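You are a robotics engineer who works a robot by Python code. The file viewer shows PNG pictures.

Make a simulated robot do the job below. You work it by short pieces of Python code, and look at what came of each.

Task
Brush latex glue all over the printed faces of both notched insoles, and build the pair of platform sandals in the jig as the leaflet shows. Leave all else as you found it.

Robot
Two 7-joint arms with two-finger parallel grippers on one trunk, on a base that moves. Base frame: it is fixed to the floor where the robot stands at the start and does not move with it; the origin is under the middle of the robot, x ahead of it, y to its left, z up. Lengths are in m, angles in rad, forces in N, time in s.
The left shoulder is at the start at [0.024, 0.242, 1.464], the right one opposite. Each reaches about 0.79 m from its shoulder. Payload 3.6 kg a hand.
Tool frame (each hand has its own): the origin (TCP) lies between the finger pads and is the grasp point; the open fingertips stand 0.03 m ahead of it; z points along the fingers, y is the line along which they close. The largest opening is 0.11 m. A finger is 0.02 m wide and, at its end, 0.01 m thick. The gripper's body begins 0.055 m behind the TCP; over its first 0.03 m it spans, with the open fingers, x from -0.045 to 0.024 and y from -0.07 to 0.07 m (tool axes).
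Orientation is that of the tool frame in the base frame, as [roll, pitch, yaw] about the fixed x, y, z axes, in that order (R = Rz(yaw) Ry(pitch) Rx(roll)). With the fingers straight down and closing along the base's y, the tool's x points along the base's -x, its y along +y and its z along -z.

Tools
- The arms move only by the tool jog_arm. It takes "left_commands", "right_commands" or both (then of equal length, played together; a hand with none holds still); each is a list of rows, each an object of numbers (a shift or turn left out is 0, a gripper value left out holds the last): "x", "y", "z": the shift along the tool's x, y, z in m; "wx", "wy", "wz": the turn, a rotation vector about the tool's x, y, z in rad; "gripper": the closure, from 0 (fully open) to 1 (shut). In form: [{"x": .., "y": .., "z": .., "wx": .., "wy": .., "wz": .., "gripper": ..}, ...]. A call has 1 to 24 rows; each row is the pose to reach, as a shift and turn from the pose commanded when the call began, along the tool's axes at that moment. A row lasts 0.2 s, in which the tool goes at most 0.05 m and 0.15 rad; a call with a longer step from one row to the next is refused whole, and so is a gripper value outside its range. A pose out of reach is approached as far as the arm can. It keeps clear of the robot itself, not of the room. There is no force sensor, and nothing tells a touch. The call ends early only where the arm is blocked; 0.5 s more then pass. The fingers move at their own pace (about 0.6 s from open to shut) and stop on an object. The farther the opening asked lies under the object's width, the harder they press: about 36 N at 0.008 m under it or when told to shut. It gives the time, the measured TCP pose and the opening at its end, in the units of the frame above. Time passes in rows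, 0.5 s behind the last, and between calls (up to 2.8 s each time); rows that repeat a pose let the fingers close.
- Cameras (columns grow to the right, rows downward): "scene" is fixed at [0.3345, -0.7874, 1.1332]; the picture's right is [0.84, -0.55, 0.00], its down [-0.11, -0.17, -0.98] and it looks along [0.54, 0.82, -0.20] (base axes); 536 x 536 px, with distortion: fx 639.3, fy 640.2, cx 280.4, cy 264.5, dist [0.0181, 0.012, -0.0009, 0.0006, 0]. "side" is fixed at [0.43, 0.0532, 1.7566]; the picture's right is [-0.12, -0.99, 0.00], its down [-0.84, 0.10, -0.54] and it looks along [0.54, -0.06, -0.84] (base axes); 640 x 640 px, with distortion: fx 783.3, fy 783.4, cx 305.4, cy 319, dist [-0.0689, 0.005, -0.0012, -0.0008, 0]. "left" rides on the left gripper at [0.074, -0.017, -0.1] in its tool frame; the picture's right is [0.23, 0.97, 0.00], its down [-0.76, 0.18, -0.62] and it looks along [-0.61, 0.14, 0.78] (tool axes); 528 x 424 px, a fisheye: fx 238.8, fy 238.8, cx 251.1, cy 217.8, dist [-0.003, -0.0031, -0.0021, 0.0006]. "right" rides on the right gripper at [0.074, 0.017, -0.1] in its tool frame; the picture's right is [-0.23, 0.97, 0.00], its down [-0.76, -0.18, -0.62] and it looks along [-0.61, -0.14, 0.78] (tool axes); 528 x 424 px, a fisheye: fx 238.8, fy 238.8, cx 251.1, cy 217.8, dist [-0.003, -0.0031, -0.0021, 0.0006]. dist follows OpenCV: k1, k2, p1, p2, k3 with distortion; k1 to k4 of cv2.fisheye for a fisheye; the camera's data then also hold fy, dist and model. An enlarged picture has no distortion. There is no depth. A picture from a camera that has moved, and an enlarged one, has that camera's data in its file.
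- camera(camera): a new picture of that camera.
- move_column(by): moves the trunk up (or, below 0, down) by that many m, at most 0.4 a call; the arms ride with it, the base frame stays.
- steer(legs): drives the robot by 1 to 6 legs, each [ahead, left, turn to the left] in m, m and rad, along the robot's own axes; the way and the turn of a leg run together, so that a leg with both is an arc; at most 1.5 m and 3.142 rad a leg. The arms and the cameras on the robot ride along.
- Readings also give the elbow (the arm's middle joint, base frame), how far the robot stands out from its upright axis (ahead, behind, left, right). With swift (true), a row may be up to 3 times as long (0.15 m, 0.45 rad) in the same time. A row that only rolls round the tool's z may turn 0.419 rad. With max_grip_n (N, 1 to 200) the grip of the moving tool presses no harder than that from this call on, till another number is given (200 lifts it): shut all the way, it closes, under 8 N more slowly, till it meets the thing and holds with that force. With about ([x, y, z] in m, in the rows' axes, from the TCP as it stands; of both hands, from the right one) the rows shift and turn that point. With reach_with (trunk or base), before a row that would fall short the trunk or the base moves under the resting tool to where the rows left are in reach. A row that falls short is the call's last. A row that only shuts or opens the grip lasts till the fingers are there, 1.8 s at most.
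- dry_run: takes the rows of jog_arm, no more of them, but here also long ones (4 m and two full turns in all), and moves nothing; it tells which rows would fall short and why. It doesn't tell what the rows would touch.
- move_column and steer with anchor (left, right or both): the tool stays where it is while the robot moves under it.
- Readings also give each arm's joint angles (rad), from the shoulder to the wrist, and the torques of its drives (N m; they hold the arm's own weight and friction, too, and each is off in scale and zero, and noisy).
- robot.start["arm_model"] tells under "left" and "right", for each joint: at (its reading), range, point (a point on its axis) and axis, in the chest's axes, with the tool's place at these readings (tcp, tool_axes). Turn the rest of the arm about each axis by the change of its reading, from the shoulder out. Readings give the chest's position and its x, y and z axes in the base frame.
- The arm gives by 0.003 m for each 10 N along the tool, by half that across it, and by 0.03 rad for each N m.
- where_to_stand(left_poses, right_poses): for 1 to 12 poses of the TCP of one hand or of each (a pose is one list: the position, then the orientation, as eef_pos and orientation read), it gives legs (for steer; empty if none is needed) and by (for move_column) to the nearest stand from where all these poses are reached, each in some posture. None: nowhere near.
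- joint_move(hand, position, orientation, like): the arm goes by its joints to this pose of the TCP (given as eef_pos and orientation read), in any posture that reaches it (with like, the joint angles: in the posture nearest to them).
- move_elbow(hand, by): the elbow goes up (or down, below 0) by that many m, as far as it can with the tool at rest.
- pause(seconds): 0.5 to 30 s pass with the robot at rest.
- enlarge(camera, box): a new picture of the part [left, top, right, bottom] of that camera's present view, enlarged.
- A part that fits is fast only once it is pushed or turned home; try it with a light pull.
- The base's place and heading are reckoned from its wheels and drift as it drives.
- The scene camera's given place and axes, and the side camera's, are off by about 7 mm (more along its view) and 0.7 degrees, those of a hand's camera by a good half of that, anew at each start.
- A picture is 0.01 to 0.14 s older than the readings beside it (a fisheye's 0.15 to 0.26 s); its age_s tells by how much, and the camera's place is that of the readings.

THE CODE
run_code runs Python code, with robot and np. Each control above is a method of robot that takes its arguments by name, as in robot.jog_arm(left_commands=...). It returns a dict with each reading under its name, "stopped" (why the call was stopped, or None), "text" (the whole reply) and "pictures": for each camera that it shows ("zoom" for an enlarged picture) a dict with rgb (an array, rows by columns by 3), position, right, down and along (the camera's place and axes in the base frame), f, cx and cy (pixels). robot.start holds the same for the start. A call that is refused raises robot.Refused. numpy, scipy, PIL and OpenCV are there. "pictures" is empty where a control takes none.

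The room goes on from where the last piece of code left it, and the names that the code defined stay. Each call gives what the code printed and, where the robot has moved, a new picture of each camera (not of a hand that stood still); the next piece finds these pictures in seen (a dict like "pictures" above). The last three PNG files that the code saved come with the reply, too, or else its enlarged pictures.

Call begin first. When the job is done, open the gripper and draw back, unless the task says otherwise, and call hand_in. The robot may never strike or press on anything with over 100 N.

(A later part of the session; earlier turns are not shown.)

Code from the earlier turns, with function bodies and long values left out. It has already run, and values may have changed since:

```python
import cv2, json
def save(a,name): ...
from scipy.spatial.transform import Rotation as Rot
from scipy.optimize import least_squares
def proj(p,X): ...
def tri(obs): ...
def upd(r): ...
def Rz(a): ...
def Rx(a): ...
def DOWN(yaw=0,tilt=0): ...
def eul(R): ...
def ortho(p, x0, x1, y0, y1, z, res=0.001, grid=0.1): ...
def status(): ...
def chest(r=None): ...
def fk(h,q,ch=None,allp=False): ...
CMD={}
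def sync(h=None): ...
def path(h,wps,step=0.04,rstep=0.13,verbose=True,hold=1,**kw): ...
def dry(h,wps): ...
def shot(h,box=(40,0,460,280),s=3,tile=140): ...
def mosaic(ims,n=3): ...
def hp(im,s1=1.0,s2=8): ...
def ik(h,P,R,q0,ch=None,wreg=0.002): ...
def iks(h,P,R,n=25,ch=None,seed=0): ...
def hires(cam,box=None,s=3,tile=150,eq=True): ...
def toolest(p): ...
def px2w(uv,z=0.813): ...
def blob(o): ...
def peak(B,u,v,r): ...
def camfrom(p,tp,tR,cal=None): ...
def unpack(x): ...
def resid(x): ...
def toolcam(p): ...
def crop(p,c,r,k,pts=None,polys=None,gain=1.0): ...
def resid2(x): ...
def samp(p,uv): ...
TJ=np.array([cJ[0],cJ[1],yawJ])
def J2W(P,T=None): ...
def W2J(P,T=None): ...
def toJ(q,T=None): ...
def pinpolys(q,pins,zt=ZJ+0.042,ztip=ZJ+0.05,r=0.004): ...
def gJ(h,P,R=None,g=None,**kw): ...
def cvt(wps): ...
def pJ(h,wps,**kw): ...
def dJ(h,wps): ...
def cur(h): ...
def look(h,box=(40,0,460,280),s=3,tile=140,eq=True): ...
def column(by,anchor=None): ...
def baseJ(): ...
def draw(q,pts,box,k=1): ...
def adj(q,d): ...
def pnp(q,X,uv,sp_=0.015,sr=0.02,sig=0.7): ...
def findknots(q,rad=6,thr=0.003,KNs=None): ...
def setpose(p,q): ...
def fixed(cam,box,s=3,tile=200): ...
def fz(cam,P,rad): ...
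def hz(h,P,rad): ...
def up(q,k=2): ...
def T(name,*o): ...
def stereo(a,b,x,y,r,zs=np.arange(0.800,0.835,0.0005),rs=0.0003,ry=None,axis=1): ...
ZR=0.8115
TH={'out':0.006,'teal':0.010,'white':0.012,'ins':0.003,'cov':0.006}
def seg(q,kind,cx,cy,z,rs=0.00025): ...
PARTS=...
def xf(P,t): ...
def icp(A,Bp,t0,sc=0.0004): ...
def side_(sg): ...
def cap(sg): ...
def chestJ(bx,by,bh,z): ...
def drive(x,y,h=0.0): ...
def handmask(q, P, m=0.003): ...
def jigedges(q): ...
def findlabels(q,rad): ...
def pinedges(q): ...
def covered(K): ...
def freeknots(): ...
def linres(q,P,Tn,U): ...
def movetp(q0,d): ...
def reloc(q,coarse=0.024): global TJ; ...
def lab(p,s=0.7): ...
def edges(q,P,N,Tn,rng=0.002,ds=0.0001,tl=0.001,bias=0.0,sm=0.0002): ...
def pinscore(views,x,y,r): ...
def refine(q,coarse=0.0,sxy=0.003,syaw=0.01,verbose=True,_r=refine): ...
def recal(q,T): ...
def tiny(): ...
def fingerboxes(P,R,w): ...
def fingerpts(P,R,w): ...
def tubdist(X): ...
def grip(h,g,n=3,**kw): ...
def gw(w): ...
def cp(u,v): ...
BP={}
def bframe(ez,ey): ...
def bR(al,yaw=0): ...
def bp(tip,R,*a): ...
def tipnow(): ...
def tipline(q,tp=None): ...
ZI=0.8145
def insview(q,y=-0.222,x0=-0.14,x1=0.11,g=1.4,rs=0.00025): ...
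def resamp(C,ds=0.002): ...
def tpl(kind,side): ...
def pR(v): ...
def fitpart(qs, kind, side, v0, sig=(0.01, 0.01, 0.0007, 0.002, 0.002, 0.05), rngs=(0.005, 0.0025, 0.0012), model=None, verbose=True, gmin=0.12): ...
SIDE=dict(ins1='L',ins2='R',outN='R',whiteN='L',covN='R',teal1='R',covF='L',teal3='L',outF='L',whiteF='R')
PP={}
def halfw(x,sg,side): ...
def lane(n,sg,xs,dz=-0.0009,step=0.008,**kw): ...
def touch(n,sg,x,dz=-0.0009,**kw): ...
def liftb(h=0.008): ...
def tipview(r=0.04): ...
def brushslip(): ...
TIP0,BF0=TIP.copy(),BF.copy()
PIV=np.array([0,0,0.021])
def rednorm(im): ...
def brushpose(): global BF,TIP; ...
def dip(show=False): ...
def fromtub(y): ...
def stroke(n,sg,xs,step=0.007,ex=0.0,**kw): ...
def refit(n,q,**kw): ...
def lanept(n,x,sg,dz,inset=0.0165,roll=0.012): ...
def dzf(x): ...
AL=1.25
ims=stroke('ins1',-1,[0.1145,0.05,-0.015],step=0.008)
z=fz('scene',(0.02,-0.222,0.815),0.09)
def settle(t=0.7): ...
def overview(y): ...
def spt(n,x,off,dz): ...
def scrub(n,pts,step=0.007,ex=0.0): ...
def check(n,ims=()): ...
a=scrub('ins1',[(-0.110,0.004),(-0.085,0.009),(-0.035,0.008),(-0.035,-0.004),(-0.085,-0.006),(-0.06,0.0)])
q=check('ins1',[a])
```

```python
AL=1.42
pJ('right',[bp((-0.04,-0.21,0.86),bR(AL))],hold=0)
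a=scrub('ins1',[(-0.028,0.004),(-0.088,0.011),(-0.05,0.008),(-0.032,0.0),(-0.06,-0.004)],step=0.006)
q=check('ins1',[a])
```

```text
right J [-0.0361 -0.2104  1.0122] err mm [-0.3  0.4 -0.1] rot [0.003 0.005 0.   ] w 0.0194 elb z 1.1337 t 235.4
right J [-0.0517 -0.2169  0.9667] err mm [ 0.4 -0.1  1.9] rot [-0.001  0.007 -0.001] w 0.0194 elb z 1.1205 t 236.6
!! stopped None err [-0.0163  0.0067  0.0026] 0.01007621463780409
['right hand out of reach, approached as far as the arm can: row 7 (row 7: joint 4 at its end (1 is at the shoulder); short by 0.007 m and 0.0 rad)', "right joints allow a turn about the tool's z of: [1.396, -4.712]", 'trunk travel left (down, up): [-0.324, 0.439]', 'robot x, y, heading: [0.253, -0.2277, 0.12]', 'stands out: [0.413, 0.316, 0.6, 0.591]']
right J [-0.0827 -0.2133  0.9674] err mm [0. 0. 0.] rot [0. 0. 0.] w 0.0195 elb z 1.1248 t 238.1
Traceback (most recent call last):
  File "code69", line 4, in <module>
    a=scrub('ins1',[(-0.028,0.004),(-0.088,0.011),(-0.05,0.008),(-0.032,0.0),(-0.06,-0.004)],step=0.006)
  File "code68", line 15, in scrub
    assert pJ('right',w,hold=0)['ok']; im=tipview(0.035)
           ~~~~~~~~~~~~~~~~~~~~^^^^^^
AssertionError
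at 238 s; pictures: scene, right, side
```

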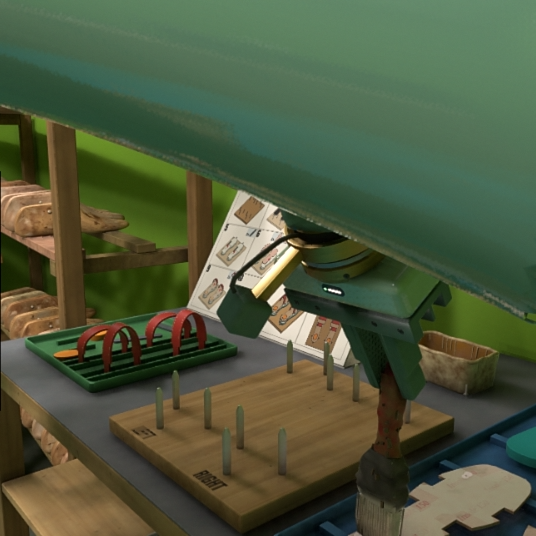

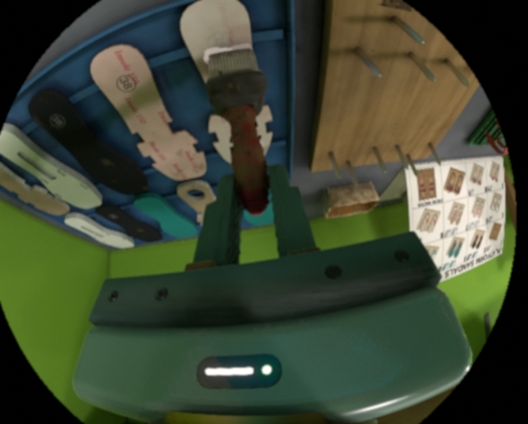

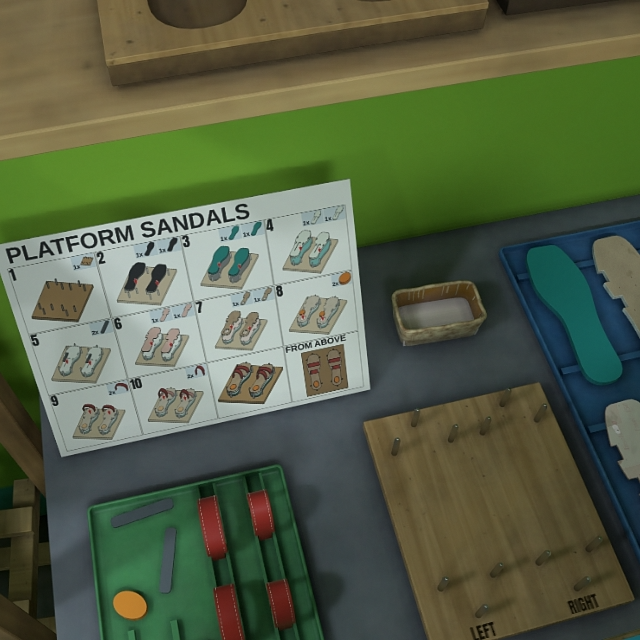

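```python
p,R=cur('right'); pJ('right',[(p+[0.002,0,0.003],R,None,0.001),(p+[0.02,0,0.02],R)],hold=0)
AL=1.27
q=check('ins1',[tipview(0.035)])
```

```text
right J [-0.0636 -0.2138  0.9846] err mm [-0.9 -0.5 -2.8] rot [-0.002  0.011 -0.002] w 0.0195 elb z 1.126 t 239.5
brush shift [ -7.7 -20.3] score 0.91 pivot [-0.002  0.083] TIP [ 0.0771 -0.0011  0.1318]
right J [ 0.0015 -0.1298  1.0358] err mm [ 1.5 -0.2 -4.2] rot [0.001 0.01  0.001] w 0.0196 elb z 1.1612 t 241.2
fit ins L mm [ -27.2 -220.1  815.5] mrad [ 1.  -2.4 -1. ] grow -1.11 n 227 inl 0.78
at 242 s; pictures: scene, right, side, z0.png
```

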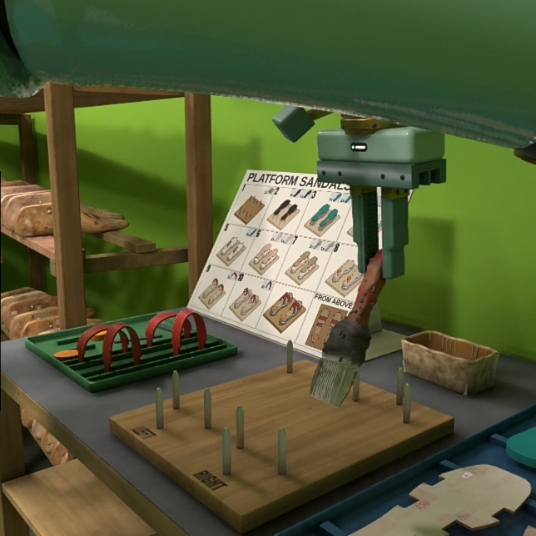

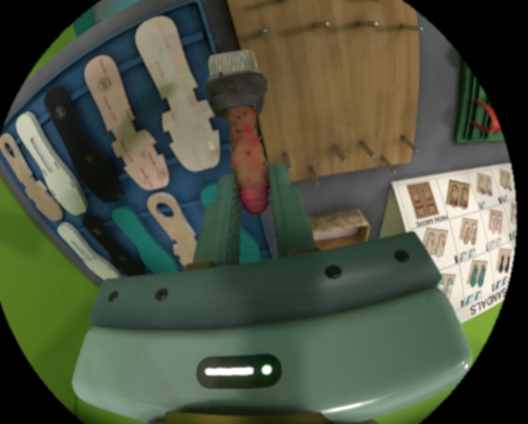

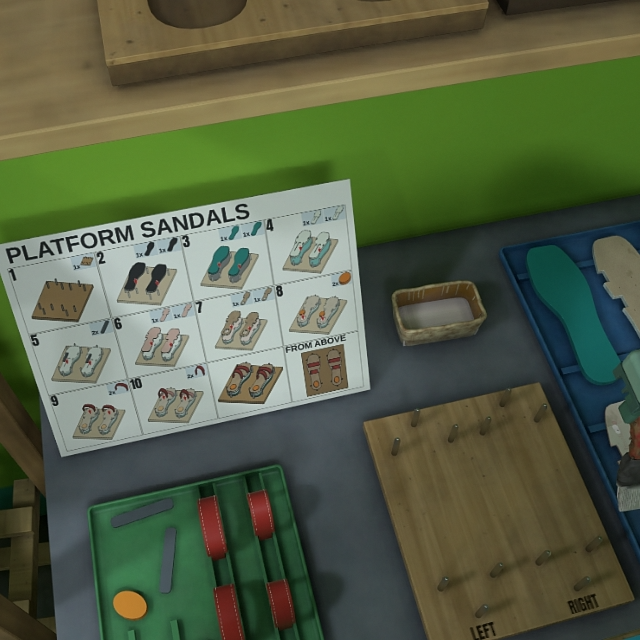

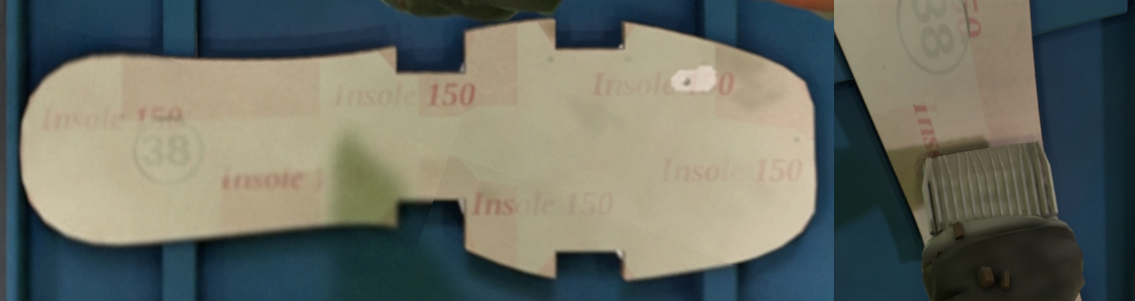

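```python
def fixcmd(h,q): CMD[h]=(q['te'][0].copy(),q['te'][1].copy())
fixcmd('right',q)
dip(); fromtub(-0.21)
a=scrub('ins1',[(0.116,0.010),(0.092,0.018),(0.112,0.012),(0.092,0.018)],step=0.005)
b=scrub('ins1',[(0.034,0.022),(0.016,0.021),(0.030,0.022),(0.004,0.013)],step=0.005)
c=scrub('ins1',[(-0.03,0.016),(-0.088,0.016)],step=0.005)
q=check('ins1',[a,b,c])
```

```text
right J [ 0.2123 -0.0212  1.0106] err mm [-2.3 -1.7 -0. ] rot [ 0.001  0.003 -0.003] w 0.0196 elb z 1.0824 t 244.1
right J [ 0.2238 -0.0205  0.9468] err mm [-0.8 -1.1 -1.8] rot [ 0.002  0.003 -0.002] w 0.0196 elb z 1.0687 t 246.4
right J [ 0.2213 -0.021   0.9702] err mm [-1.3 -1.6 -0.4] rot [ 0.002  0.003 -0.002] w 0.0196 elb z 1.0684 t 248.3
right J [ 0.2142 -0.0208  1.0103] err mm [-0.4 -1.3 -0.3] rot [ 0.002  0.003 -0.002] w 0.0196 elb z 1.0855 t 249.5
right J [ 0.0948 -0.2114  0.9953] err mm [-2.6 -0.5  0.1] rot [ 0.001 -0.    -0.001] w 0.0196 elb z 1.1041 t 251.7
right J [ 0.114  -0.2127  0.9636] err mm [-2.3 -0.6  0.4] rot [-0.004  0.     0.001] w 0.0196 elb z 1.0885 t 253.0
right J [ 0.0912 -0.2057  0.9644] err mm [-1.2 -1.1  1.4] rot [-0.002  0.005 -0.003] w 0.0196 elb z 1.0863 t 256.6
right J [ 0.0896 -0.2039  0.978 ] err mm [-2.8  0.7 -0. ] rot [-0.002  0.005 -0.003] w 0.0196 elb z 1.0931 t 257.8
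stroke length 0.067
right J [ 0.033  -0.2017  0.9621] err mm [-1.3 -1.2 -0.7] rot [-0.002  0.007 -0.001] w 0.0196 elb z 1.0902 t 259.2
right J [ 0.004  -0.2097  0.9625] err mm [-0.3 -0.4 -0.3] rot [-0.     0.005 -0.002] w 0.0196 elb z 1.0966 t 262.2
right J [ 0.0022 -0.2095  0.9776] err mm [-2.1 -0.2 -0.2] rot [-0.     0.005 -0.002] w 0.0196 elb z 1.1012 t 263.4
stroke length 0.06
right J [-0.0295 -0.2064  0.9631] err mm [0.1 0.1 0.4] rot [-0.002  0.005 -0.002] w 0.0196 elb z 1.0988 t 264.8
right J [-0.0889 -0.207   0.9629] err mm [-1.3 -0.6  0.2] rot [-0.002  0.005 -0.002] w 0.0196 elb z 1.1097 t 267.5
right J [-0.0893 -0.2064  0.9782] err mm [-1.6 -0.   0.5] rot [-0.002  0.005 -0.   ] w 0.0196 elb z 1.1177 t 268.7
stroke length 0.058
brush shift [ -8.1 -23.3] score 0.9 pivot [-0.004  0.095] TIP [ 0.0784 -0.0008  0.1308]
right J [-0.0015 -0.1297  1.042 ] err mm [-1.5  0.4  2. ] rot [ 0.001  0.002 -0.   ] w 0.0196 elb z 1.1559 t 270.3
fit ins L mm [ -27.5 -220.   815.7] mrad [ 1.  -2.4 -9.6] grow -1.09 n 227 inl 0.79
at 271 s; pictures: scene, right, side, z0.png
```

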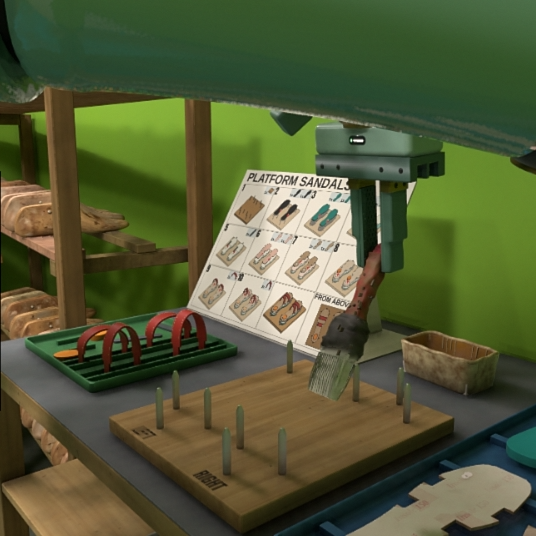

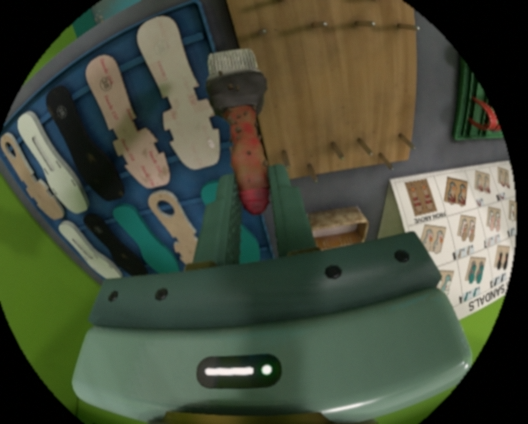

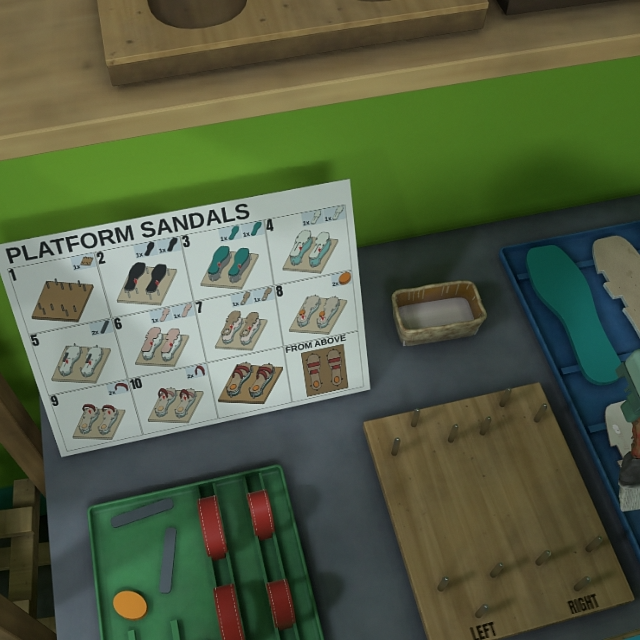

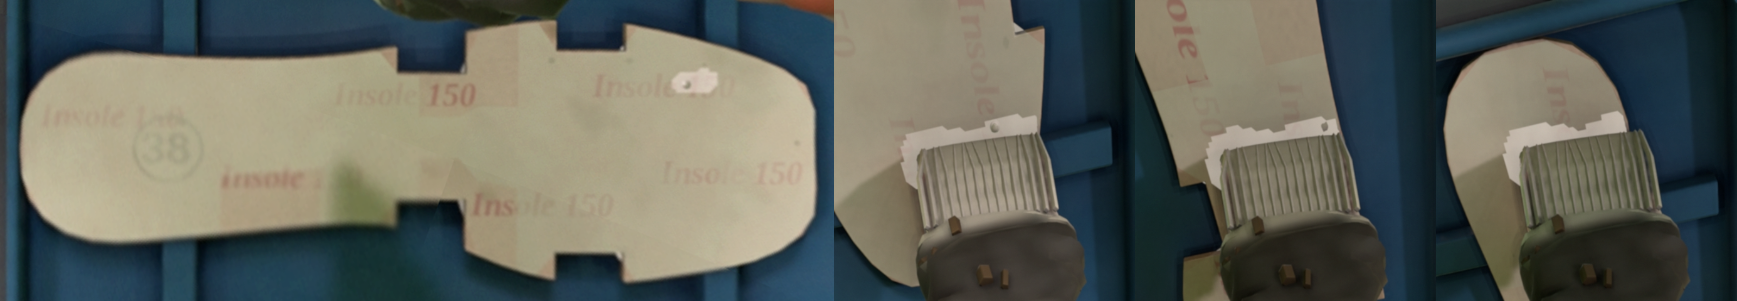

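```python
pJ('right',[bp((-0.02,-0.21,0.86),bR(AL))],hold=0)
a=scrub('ins1',[(0.028,0.018),(0.004,0.014),(0.026,0.017),(0.004,0.014)],step=0.004)
b=scrub('ins1',[(0.028,-0.016),(0.004,-0.012),(0.026,-0.016),(0.004,-0.012)],step=0.004)
c=scrub('ins1',[(-0.03,-0.011),(-0.06,-0.013),(-0.035,-0.011)],step=0.004)
q=check('ins1',[a,b,c])
```

```text
right J [ 0.0067 -0.2112  1.0107] err mm [-0.6 -0.4  0.6] rot [-0.     0.006 -0.002] w 0.0196 elb z 1.1071 t 272.1
right J [ 0.0276 -0.206   0.9635] err mm [-0.3 -1.1  0.8] rot [-0.001 -0.001  0.001] w 0.0196 elb z 1.0795 t 273.6
right J [ 0.0019 -0.21    0.963 ] err mm [-2.  -1.5  0.3] rot [ 0.003  0.003 -0.   ] w 0.0196 elb z 1.0819 t 277.7
right J [ 0.002  -0.2081  0.9772] err mm [-1.9  0.4 -0.5] rot [ 0.003  0.003 -0.   ] w 0.0196 elb z 1.0908 t 279.0
stroke length 0.069
right J [ 0.026  -0.2356  0.9626] err mm [-1.6  0.2 -0.1] rot [ 0.004  0.001 -0.001] w 0.0196 elb z 1.0859 t 280.4
right J [ 0.0021 -0.2323  0.9619] err mm [-1.5 -0.4 -0.8] rot [ 0.001  0.001 -0.001] w 0.0196 elb z 1.0883 t 284.5
right J [ 0.0018 -0.2327  0.9781] err mm [-1.8 -0.7  0.4] rot [0.001 0.002 0.   ] w 0.0196 elb z 1.0962 t 285.7
stroke length 0.069
right J [-0.0329 -0.2312  0.9628] err mm [-2.5 -0.5  0.2] rot [-0.     0.002  0.   ] w 0.0196 elb z 1.0967 t 287.0
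right J [-0.0374 -0.2323  0.9626] err mm [-2.1 -1.7 -0. ] rot [-0.     0.002  0.   ] w 0.0196 elb z 1.0994 t 290.5
right J [-0.0368 -0.2323  0.9788] err mm [-1.5 -1.6  1.2] rot [-0.     0.002  0.   ] w 0.0196 elb z 1.1079 t 291.6
stroke length 0.055
brush shift [-10.1 -30. ] score 0.89 pivot [-0.006  0.124] TIP [ 0.0815 -0.0005  0.1286]
right J [-0.0009 -0.1298  1.0421] err mm [-0.9  0.2  2.1] rot [ 0.003 -0.001 -0.005] w 0.0196 elb z 1.1511 t 293.2
fit ins L mm [ -25.  -218.7  815.6] mrad [  1.1  -2.4 -16.6] grow -1.18 n 227 inl 0.75
at 294 s; pictures: scene, side, z0.png
```

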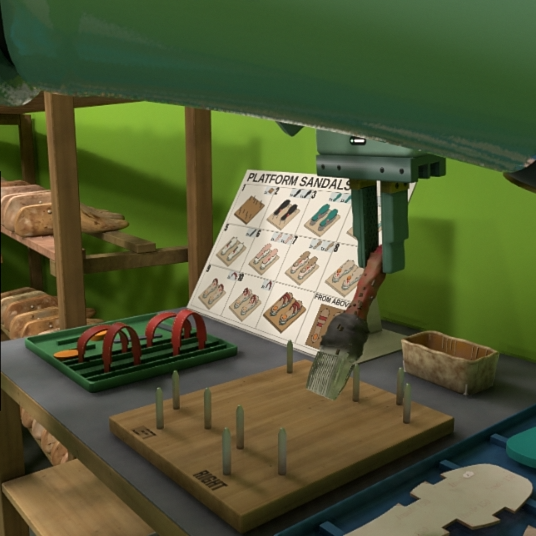

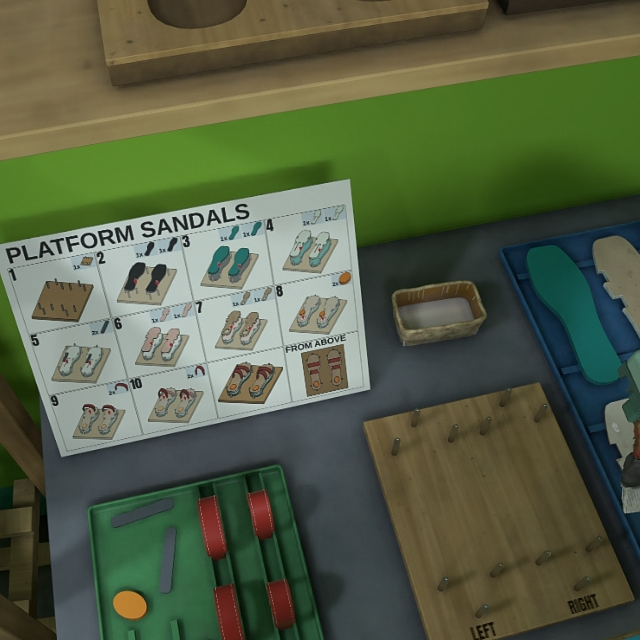

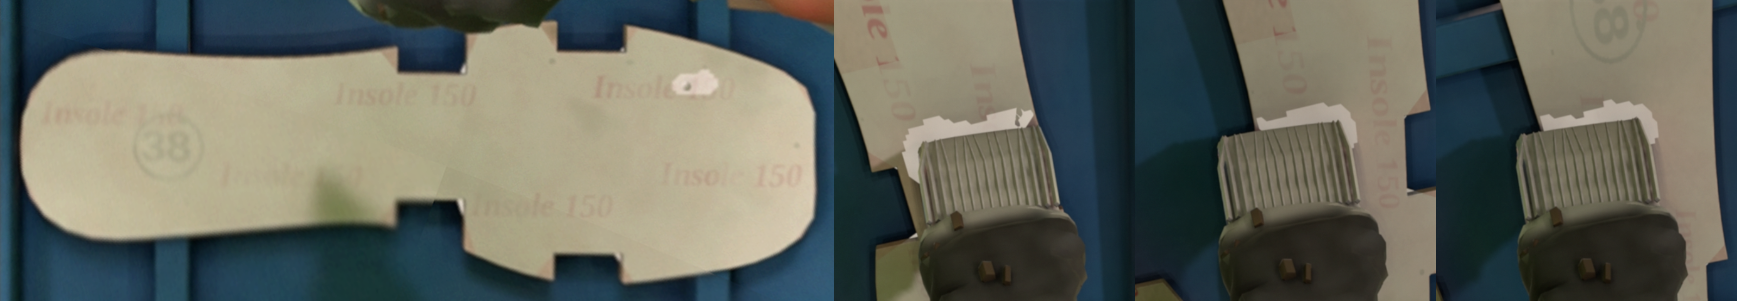

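```python
refit('ins2',q); PP['ins2'][1]-=0.002
dip(); fromtub(-0.31)
a=scrub('ins2',[(0.116,0.008),(0.098,0.014),(0.07,0.019),(0.03,0.019),(0.003,0.014)],step=0.004)
b=scrub('ins2',[(0.116,-0.006),(0.098,-0.011),(0.07,-0.018),(0.03,-0.020),(0.003,-0.016)],step=0.004)
def overview(y):
    p,R=cur('right'); pJ('right',[(p+[0,0,0.03],R),((0.0,y+0.11,1.04),DOWN(0.0,-0.1))],hold=1); settle()
    return look('right',(60,0,300,210),s=4,tile=120)
q=check('ins2',[a,b])
```

```text
fit ins R mm [ -14.5 -314.2  816. ] mrad [ 0.7 -3.   3.5] grow -1.39 n 227 inl 1.0
right J [ 0.2118 -0.0208  1.0093] err mm [-2.3 -1.4 -0.6] rot [-0.002  0.003 -0.004] w 0.0196 elb z 1.0655 t 296.3
right J [ 0.2235 -0.0204  0.9482] err mm [-0.6 -1.   0.3] rot [-0.001  0.005 -0.002] w 0.0196 elb z 1.0503 t 298.6
right J [ 0.2198 -0.0205  0.9701] err mm [-2.3 -1.   0.2] rot [-0.001  0.005 -0.002] w 0.0196 elb z 1.0563 t 300.5
right J [ 0.2133 -0.0198  1.0095] err mm [-0.8 -0.4 -0.4] rot [-0.003  0.006 -0.004] w 0.0196 elb z 1.0637 t 301.6
right J [ 0.0953 -0.3121  0.9952] err mm [-1.4 -1.3  0.3] rot [0.003 0.    0.001] w 0.0196 elb z 1.0909 t 304.4
right J [ 0.1259 -0.3106  0.964 ] err mm [-2.3 -1.3  1.1] rot [-0.004  0.    -0.006] w 0.0196 elb z 1.0757 t 305.6
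right J [ 0.013  -0.3036  0.9633] err mm [-2.1  0.7  0.9] rot [-0.003  0.005 -0.007] w 0.0196 elb z 1.0924 t 312.5
right J [ 0.0141 -0.3071  0.9784] err mm [-1.1 -2.8  1. ] rot [-0.001  0.006 -0.007] w 0.0196 elb z 1.0967 t 313.6
stroke length 0.115
right J [ 0.1265 -0.3228  0.9621] err mm [-1.7 -0.9 -0.8] rot [ 0.003  0.001 -0.002] w 0.0196 elb z 1.0751 t 315.2
right J [ 0.0138 -0.3319  0.9633] err mm [-1.5 -0.5  0.8] rot [ 0.001 -0.002 -0.005] w 0.0192 elb z 1.1011 t 322.2
right J [ 0.013  -0.3329  0.9768] err mm [-2.3 -1.5 -0.7] rot [ 0.003  0.003 -0.004] w 0.0192 elb z 1.1074 t 323.4
stroke length 0.115
brush shift [ 24.  -26.1] score 0.49 pivot [-0.076  0.079] TIP [0.0758 0.009  0.1323]
right J [-0.0004 -0.208   1.0371] err mm [-0.4 -1.8 -2.9] rot [-0.001  0.005 -0.002] w 0.0192 elb z 1.1443 t 325.8
fit ins R mm [ -28.4 -317.4  814.3] mrad [-0.3 -2.1 19.7] grow -0.79 n 210 inl 0.99
at 326 s; pictures: scene, right, side, z0.png
```

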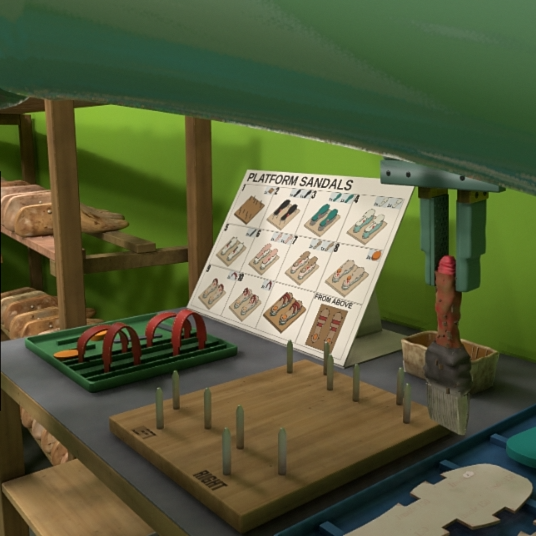

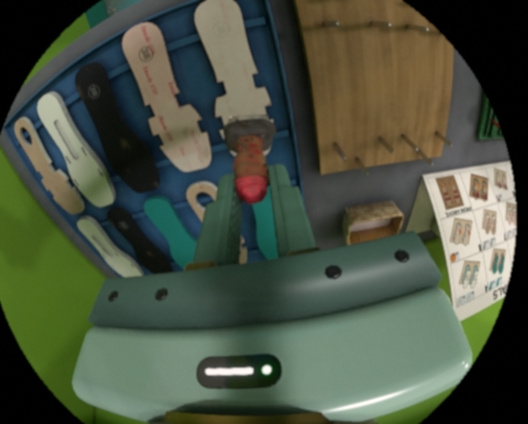

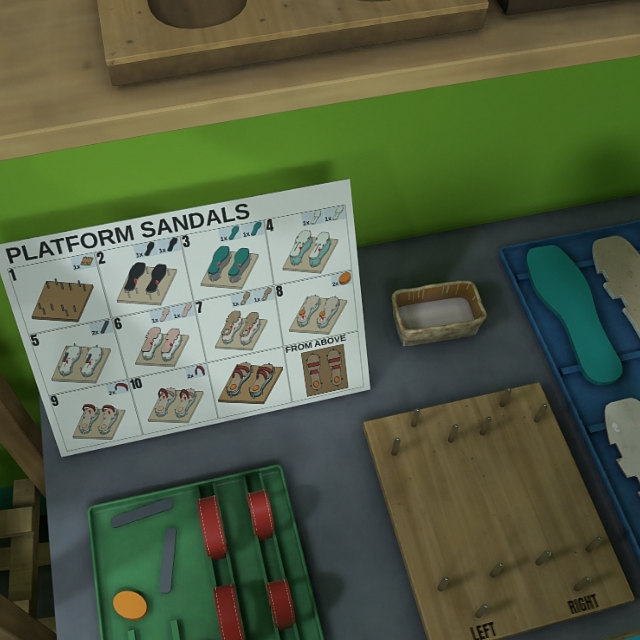

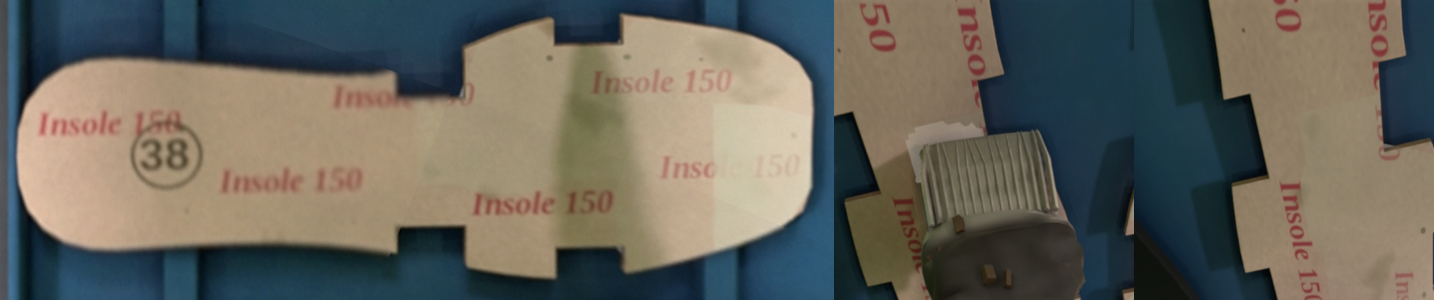

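```python
p,R=cur('right')
Z2=up(fz('scene',p+[0,0,-0.08],0.11),1.8); Z3=up(hz('right',p+R@[0.0,0,0.06],0.06),1.8)
save(Z2['rgb'],'z0.png'); save(np.clip(Z3['rgb']*1.3,0,255),'z1.png')
save(np.clip(ortho(q,-0.17,0.17,-0.47,-0.15,ZI,0.0004,0)*1.4,0,255),'z2.png')
```

```text
at 326 s; pictures: z0.png, z1.png, z2.png
```

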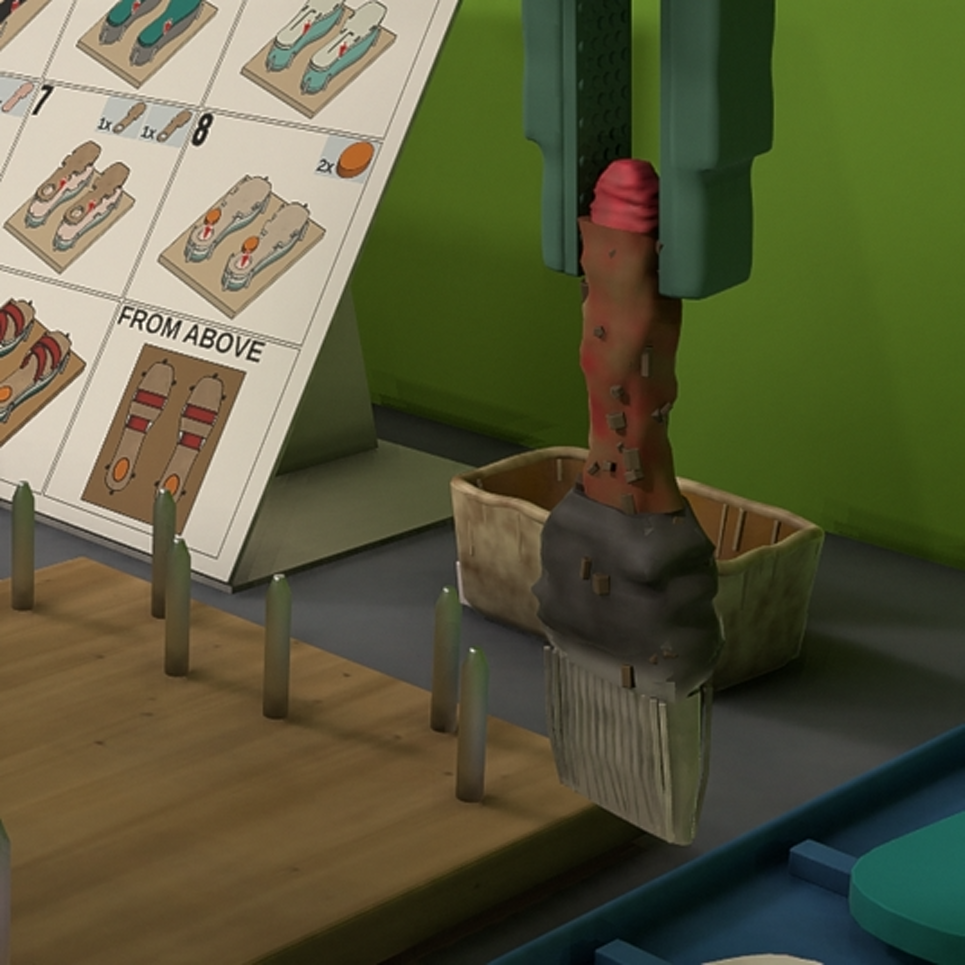

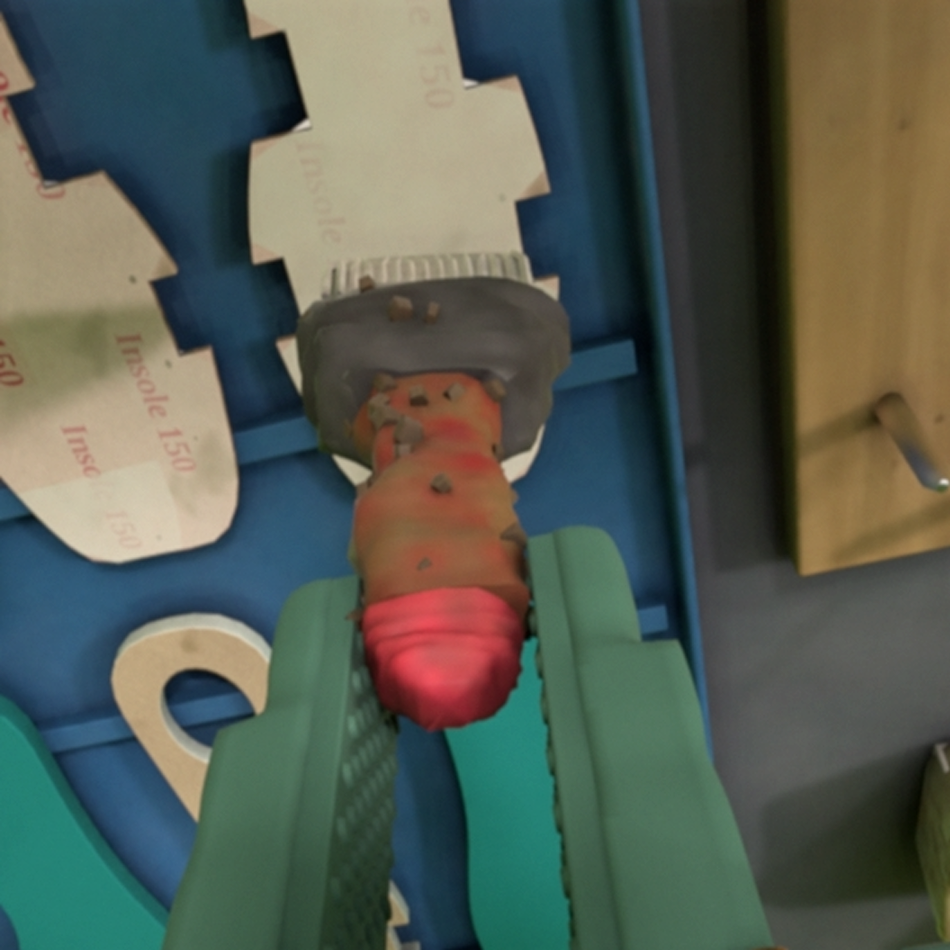

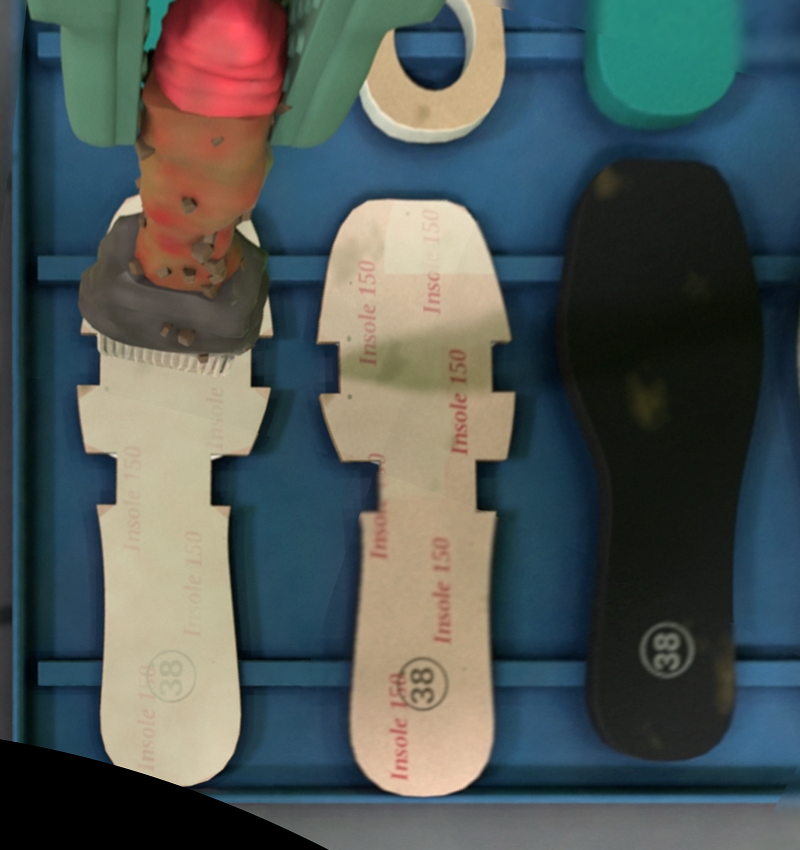

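```python
tp,tR=Z3['tp']; cur_={}
for n,a,b in [('blob',(600,331),(441,484)),('head',(601,583),(400,308)),('fer',(628,677),(366,284)),('small',(611,254),(424,565)),('sq',(616,422),(408,431))]:
    X,e=tri([(Z2,a),(Z3,b)]); cur_[n]=(X-tp)@tR; print(n,cur_[n],e,BP.get(n))
def kabsch(A,B):
    a,b=A.mean(0),B.mean(0); R=Rot.align_vectors(B-b,A-a)[0].as_matrix(); return R,b-R@a
A=np.array([BP[k] for k in('blob','head','fer')]); Bn=np.array([cur_[k] for k in('blob','head','fer')])
def fres(v): return np.r_[((A@Rot.from_rotvec(v[3:]).as_matrix().T+v[:3])-Bn).ravel()/0.0007,v[3]/0.03,v[5]/0.03]
v=least_squares(fres,np.zeros(6)).x; Rb=Rot.from_rotvec(v[3:]).as_matrix(); print(v)
for s_ in(0,0.01,0.02,0.03): print('axis',s_,Rb@(PIV+BF0[:,2]*(s_-0.0145))+v[:3])
print('tip',Rb@TIP0+v[:3]); tiny()
```

```text
blob [0.0144 0.0009 0.0401] [0.0001, 0.0001] [ 0.019  -0.0004  0.0334]
head [ 0.0212 -0.0041  0.0945] [0.0002, 0.0002] [ 0.0508 -0.005   0.0784]
fer [ 0.0209 -0.0107  0.1146] [0.0002, 0.0002] [ 0.0594 -0.0109  0.0964]
small [ 0.013  -0.0013  0.0228] [0.0002, 0.0002] None
sq [ 0.0148 -0.0036  0.0595] [0.0, 0.0] None
[ 0.013   0.0016  0.0017  0.0106 -0.4847 -0.0011]
axis 0 [0.0021 0.0016 0.0058]
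axis 0.01 [0.0029 0.0015 0.0158]
axis 0.02 [0.0037 0.0013 0.0257]
axis 0.03 [0.0045 0.0012 0.0357]
tip [ 0.0087 -0.0013  0.1551]
at 326 s; pictures: z0.png
```

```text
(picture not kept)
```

```python
TIP0=Rb@TIP0+v[:3]; BF0=Rb@BF0; BP['head']=cur_['head']; PIV=np.array([0.004,0,0.025]); TIP,BF=TIP0.copy(),BF0.copy()
z=Z2
c=[tp+tR@(TIP+BF[:,1]*s+BF[:,0]*e) for s in(-0.019,0.019) for e in(0,0.0055)]
save(crop(z,(630,760),160,3,pts=proj(z,c)),'z0.png')
QB=look('right',(190,40,310,160),s=4,tile=120); U0=np.round(proj(toolcam(QB),[BP['head']])[0]).astype(int)
def brushpose():
    global TIP,BF
    q=look('right',(190,40,310,160),s=4,tile=120); u,w=U0
    t=rednorm(QB['rgb'])[w-14:w+14,u-20:u+42]; m=cv2.matchTemplate(rednorm(q['rgb'])[w-94:w+54,u-60:u+82],t,cv2.TM_CCOEFF_NORMED)
    j,i=np.unravel_index(m.argmax(),m.shape); pk=peak(m,i,j,2); sh=np.array([pk[0]-40,pk[1]-80])
    tc=toolcam(QB); u0=proj(tc,[BP['head']])[0]
    def rot(v): return Rot.from_rotvec(BF0[:,0]*v[0]+np.array([0,1,0])*v[1]).as_matrix()
    v=least_squares(lambda v:proj(tc,[PIV+rot(v)@(BP['head']-PIV)])[0]-u0-sh,[0,0]).x
    print('brush shift',sh.round(1),'score',round(float(pk[2]),2),'pivot',v.round(3)); assert pk[2]>0.65
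    TIP=PIV+rot(v)@(TIP0-PIV); BF=rot(v)@BF0; return q
fixcmd('right',QB)
AL=1.3
print(dJ('right',[bp((0.09,-0.33,0.815),bR(AL)),bp((-0.14,-0.33,0.815),bR(AL))]))
RD=bR(np.pi/2+0.42,-0.04); DP=np.array([0.291,-0.021,0.808])
print(dJ('right',[bp((0.15,-0.15,0.885),bR(1.7)),bp((0.215,-0.06,0.885),RD),bp(DP+[-0.018,0,0.062],RD),bp(DP,RD)]))
```

```text
every row is in reach
every row is in reach
at 326 s; pictures: scene, side, z0.png
```

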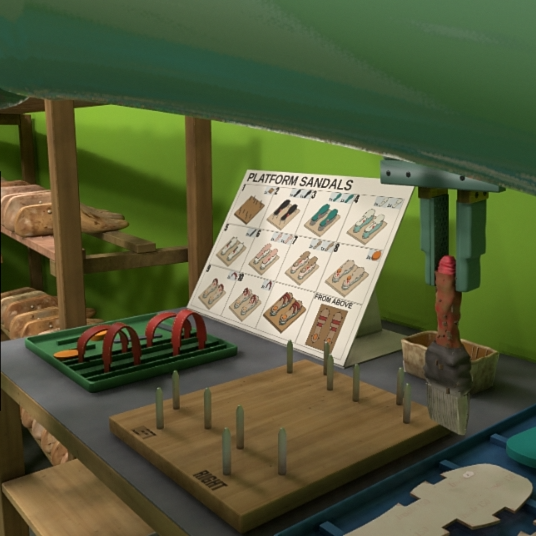

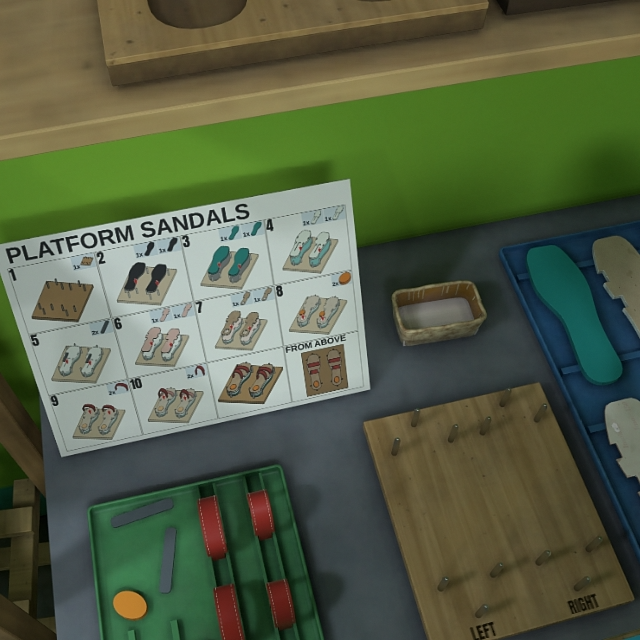

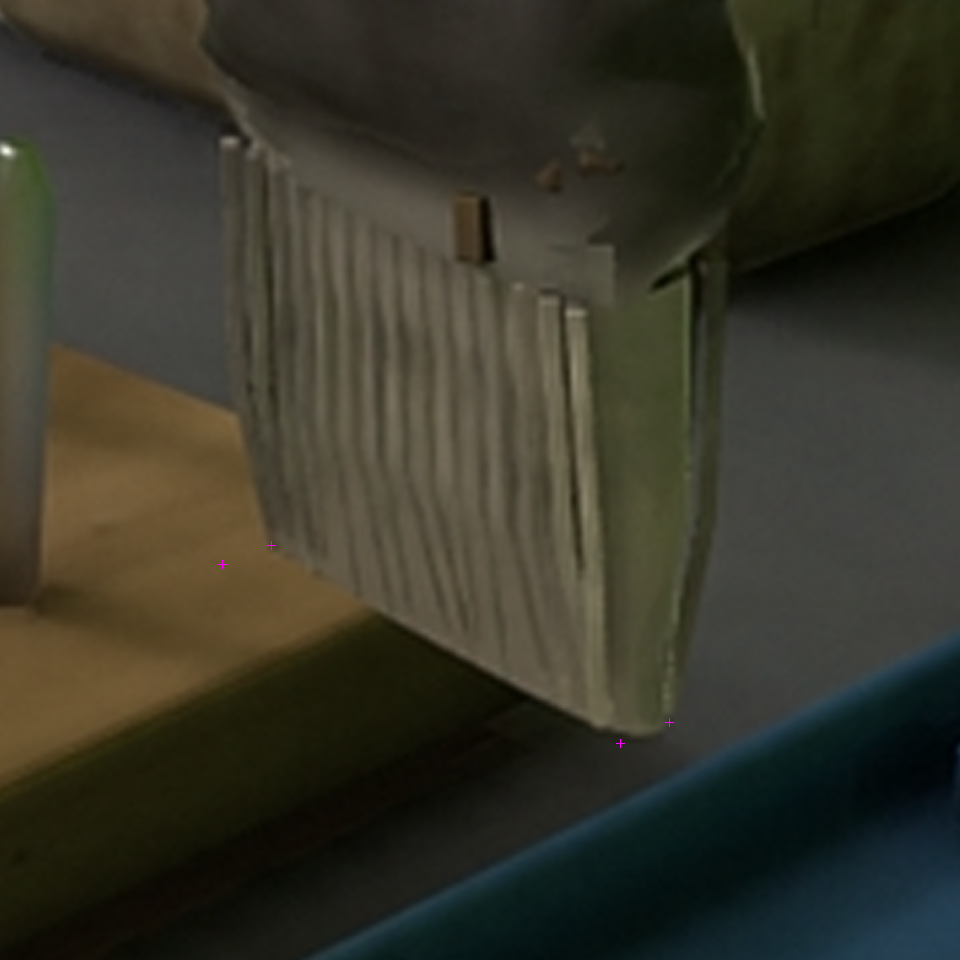

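```python
def dip():
    RD=bR(np.pi/2+0.42,-0.04); t=tipnow()
    w=[] if t[2]>0.86 else [bp([t[0],t[1],0.868],cur('right')[1])]
    w+=[bp((0.10,-0.19,0.885),bR(1.55)),bp((0.15,-0.15,0.885),bR(1.7)),bp((0.215,-0.06,0.885),RD),bp(DP+[-0.018,0,0.062],RD)]
    assert pJ('right',w,hold=0)['ok']
    assert pJ('right',[bp(DP+[-0.004,0,0.02],RD,None,0.015),bp(DP,RD,None,0.007)],hold=6)['ok']
    pJ('right',[bp(DP+[-0.004,0,0.022],RD,None,0.008)],hold=5)
    pJ('right',[bp(DP+[-0.018,0,0.062],RD,None,0.02)],hold=1)
def fromtub(y): 
    assert pJ('right',[bp((0.215,-0.06,0.885),bR(1.9)),bp((0.15,-0.15,0.885),bR(1.7)),bp((0.08,-0.21,0.86),bR(1.45)),bp((0.06,y,0.845),bR(AL))],hold=0)['ok']
def overview(y):
    p,R=cur('right'); pJ('right',[(p+[0,0,0.03],R),((0.0,y+0.11,1.05),DOWN(0.0,-0.1))],hold=1); settle()
    return look('right',(60,0,300,210),s=4,tile=120)
dip(); fromtub(-0.31)
a=scrub('ins2',[(0.09,0.014),(0.112,0.010),(0.09,0.016),(0.07,0.019),(0.03,0.019),(0.008,0.013),(0.03,0.018),(0.085,0.017)],step=0.006,ex=0.0002)
q=check('ins2',[a])
```

```text
right J [ 0.2071 -0.0179  1.0126] err mm [0.9 1.8 2.4] rot [-0.001 -0.003 -0.001] w 0.0192 elb z 1.1223 t 329.6
right J [ 0.2237 -0.0184  0.9497] err mm [-0.5  1.4  1.5] rot [-0.001 -0.003 -0.001] w 0.0192 elb z 1.1088 t 332.1
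right J [ 0.2207 -0.0185  0.9722] err mm [0.6 1.3 2. ] rot [-0.001 -0.003 -0.001] w 0.0192 elb z 1.114 t 333.8
right J [ 0.2064 -0.0193  1.0116] err mm [0.3 0.5 1.4] rot [-0.001 -0.003 -0.001] w 0.0192 elb z 1.1209 t 334.9
right J [ 0.0983 -0.3093  0.9979] err mm [0.5 2.2 2.3] rot [-0.001  0.003 -0.003] w 0.0192 elb z 1.1402 t 337.5
right J [ 0.0984 -0.3019  0.9651] err mm [-0.7  1.8  1.4] rot [-0.003 -0.005 -0.004] w 0.0192 elb z 1.1192 t 338.9
right J [ 0.0933 -0.3     0.9659] err mm [-0.8  1.   2.3] rot [-0.     0.002 -0.004] w 0.0192 elb z 1.1218 t 347.3
right J [ 0.0936 -0.2998  0.9799] err mm [-0.5  1.1  1.3] rot [-0.     0.002 -0.004] w 0.0192 elb z 1.1311 t 348.5
stroke length 0.206
brush shift [-0.   0.3] score 0.98 pivot [ 0.    -0.001]
right J [-0.0007 -0.2058  1.0523] err mm [-0.7  1.7  2.3] rot [-0.004 -0.     0.   ] w 0.0192 elb z 1.1586 t 350.0
fit ins R mm [ -29.3 -317.4  816.1] mrad [ 0.  -2.4 19.5] grow -0.81 n 227 inl 0.98
at 351 s; pictures: scene, right, side, z0.png
```

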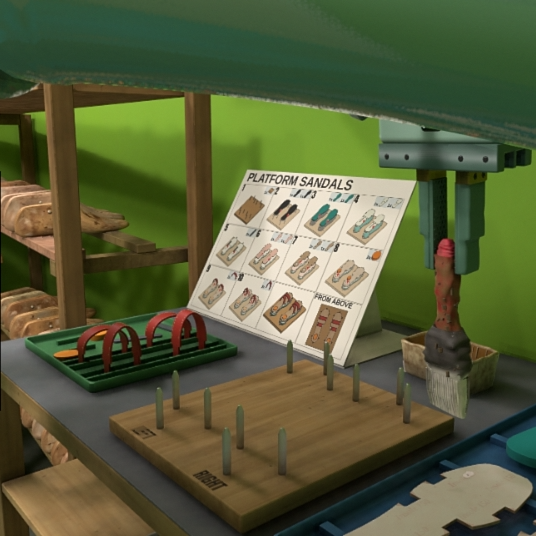

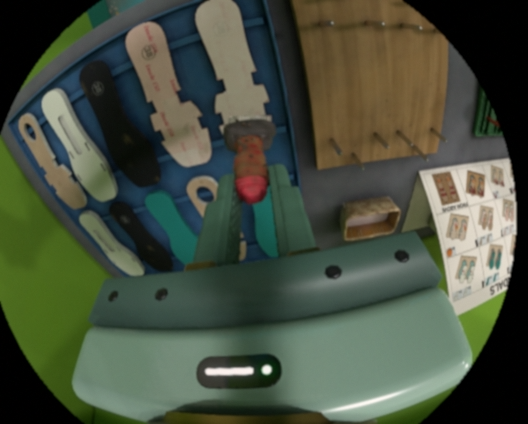

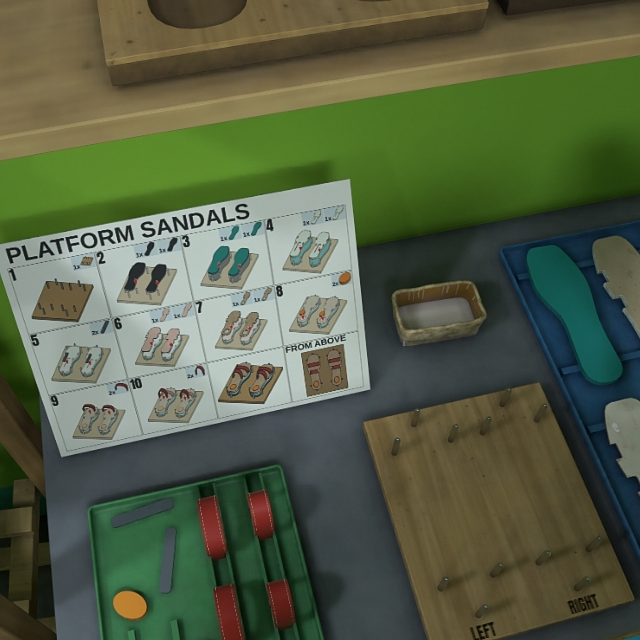

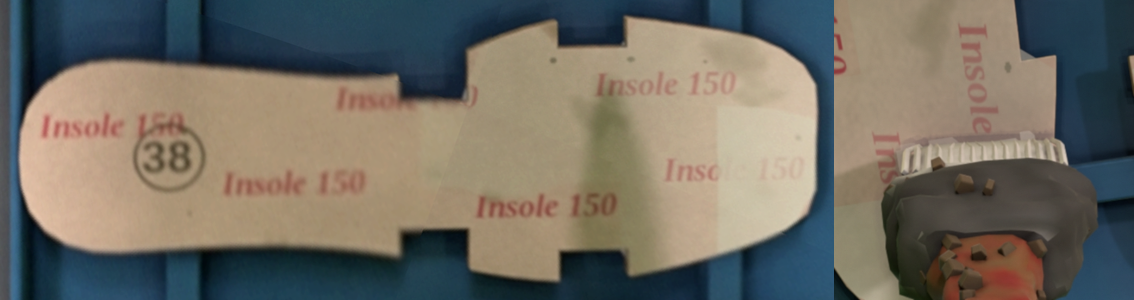

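```python
def bias(h,d): CMD[h]=(CMD[h][0]+Rz(TJ[2])@np.array(d),CMD[h][1])
bias('right',[0,0.0013,0.0019])
pJ('right',[bp((0.05,-0.30,0.86),bR(AL))],hold=0)
a=scrub('ins2',[(0.09,0.014),(0.112,0.010),(0.09,0.016),(0.07,0.019),(0.03,0.019),(0.008,0.013),(0.03,0.018),(0.085,0.017)],step=0.006)
q=check('ins2',[a])
```

```text
right J [ 0.0872 -0.3004  1.0103] err mm [-0.6  1.1 -0.3] rot [ 0.006 -0.002  0.001] w 0.0192 elb z 1.1572 t 352.0
right J [ 0.0984 -0.3035  0.9641] err mm [0.2 0.2 0.7] rot [ 0.     0.    -0.003] w 0.0192 elb z 1.1251 t 353.2
right J [ 0.0924 -0.3007  0.9638] err mm [-0.8  0.2  0.4] rot [ 0.001  0.001 -0.002] w 0.0192 elb z 1.1232 t 361.3
right J [ 0.0937 -0.3007  0.9794] err mm [0.5 0.3 1. ] rot [ 0.001  0.    -0.001] w 0.0192 elb z 1.134 t 362.6
stroke length 0.206
brush shift [ 1.6 -4.8] score 0.98 pivot [-0.008  0.015]
right J [-0.0009 -0.2072  1.0475] err mm [-0.9  0.2 -2.5] rot [-0.001 -0.001 -0.002] w 0.0192 elb z 1.1556 t 364.2
fit ins R mm [ -28.7 -316.4  815.7] mrad [-0.1 -2.4 17.9] grow -0.83 n 227 inl 0.98
at 365 s; pictures: scene, right, side, z0.png
```

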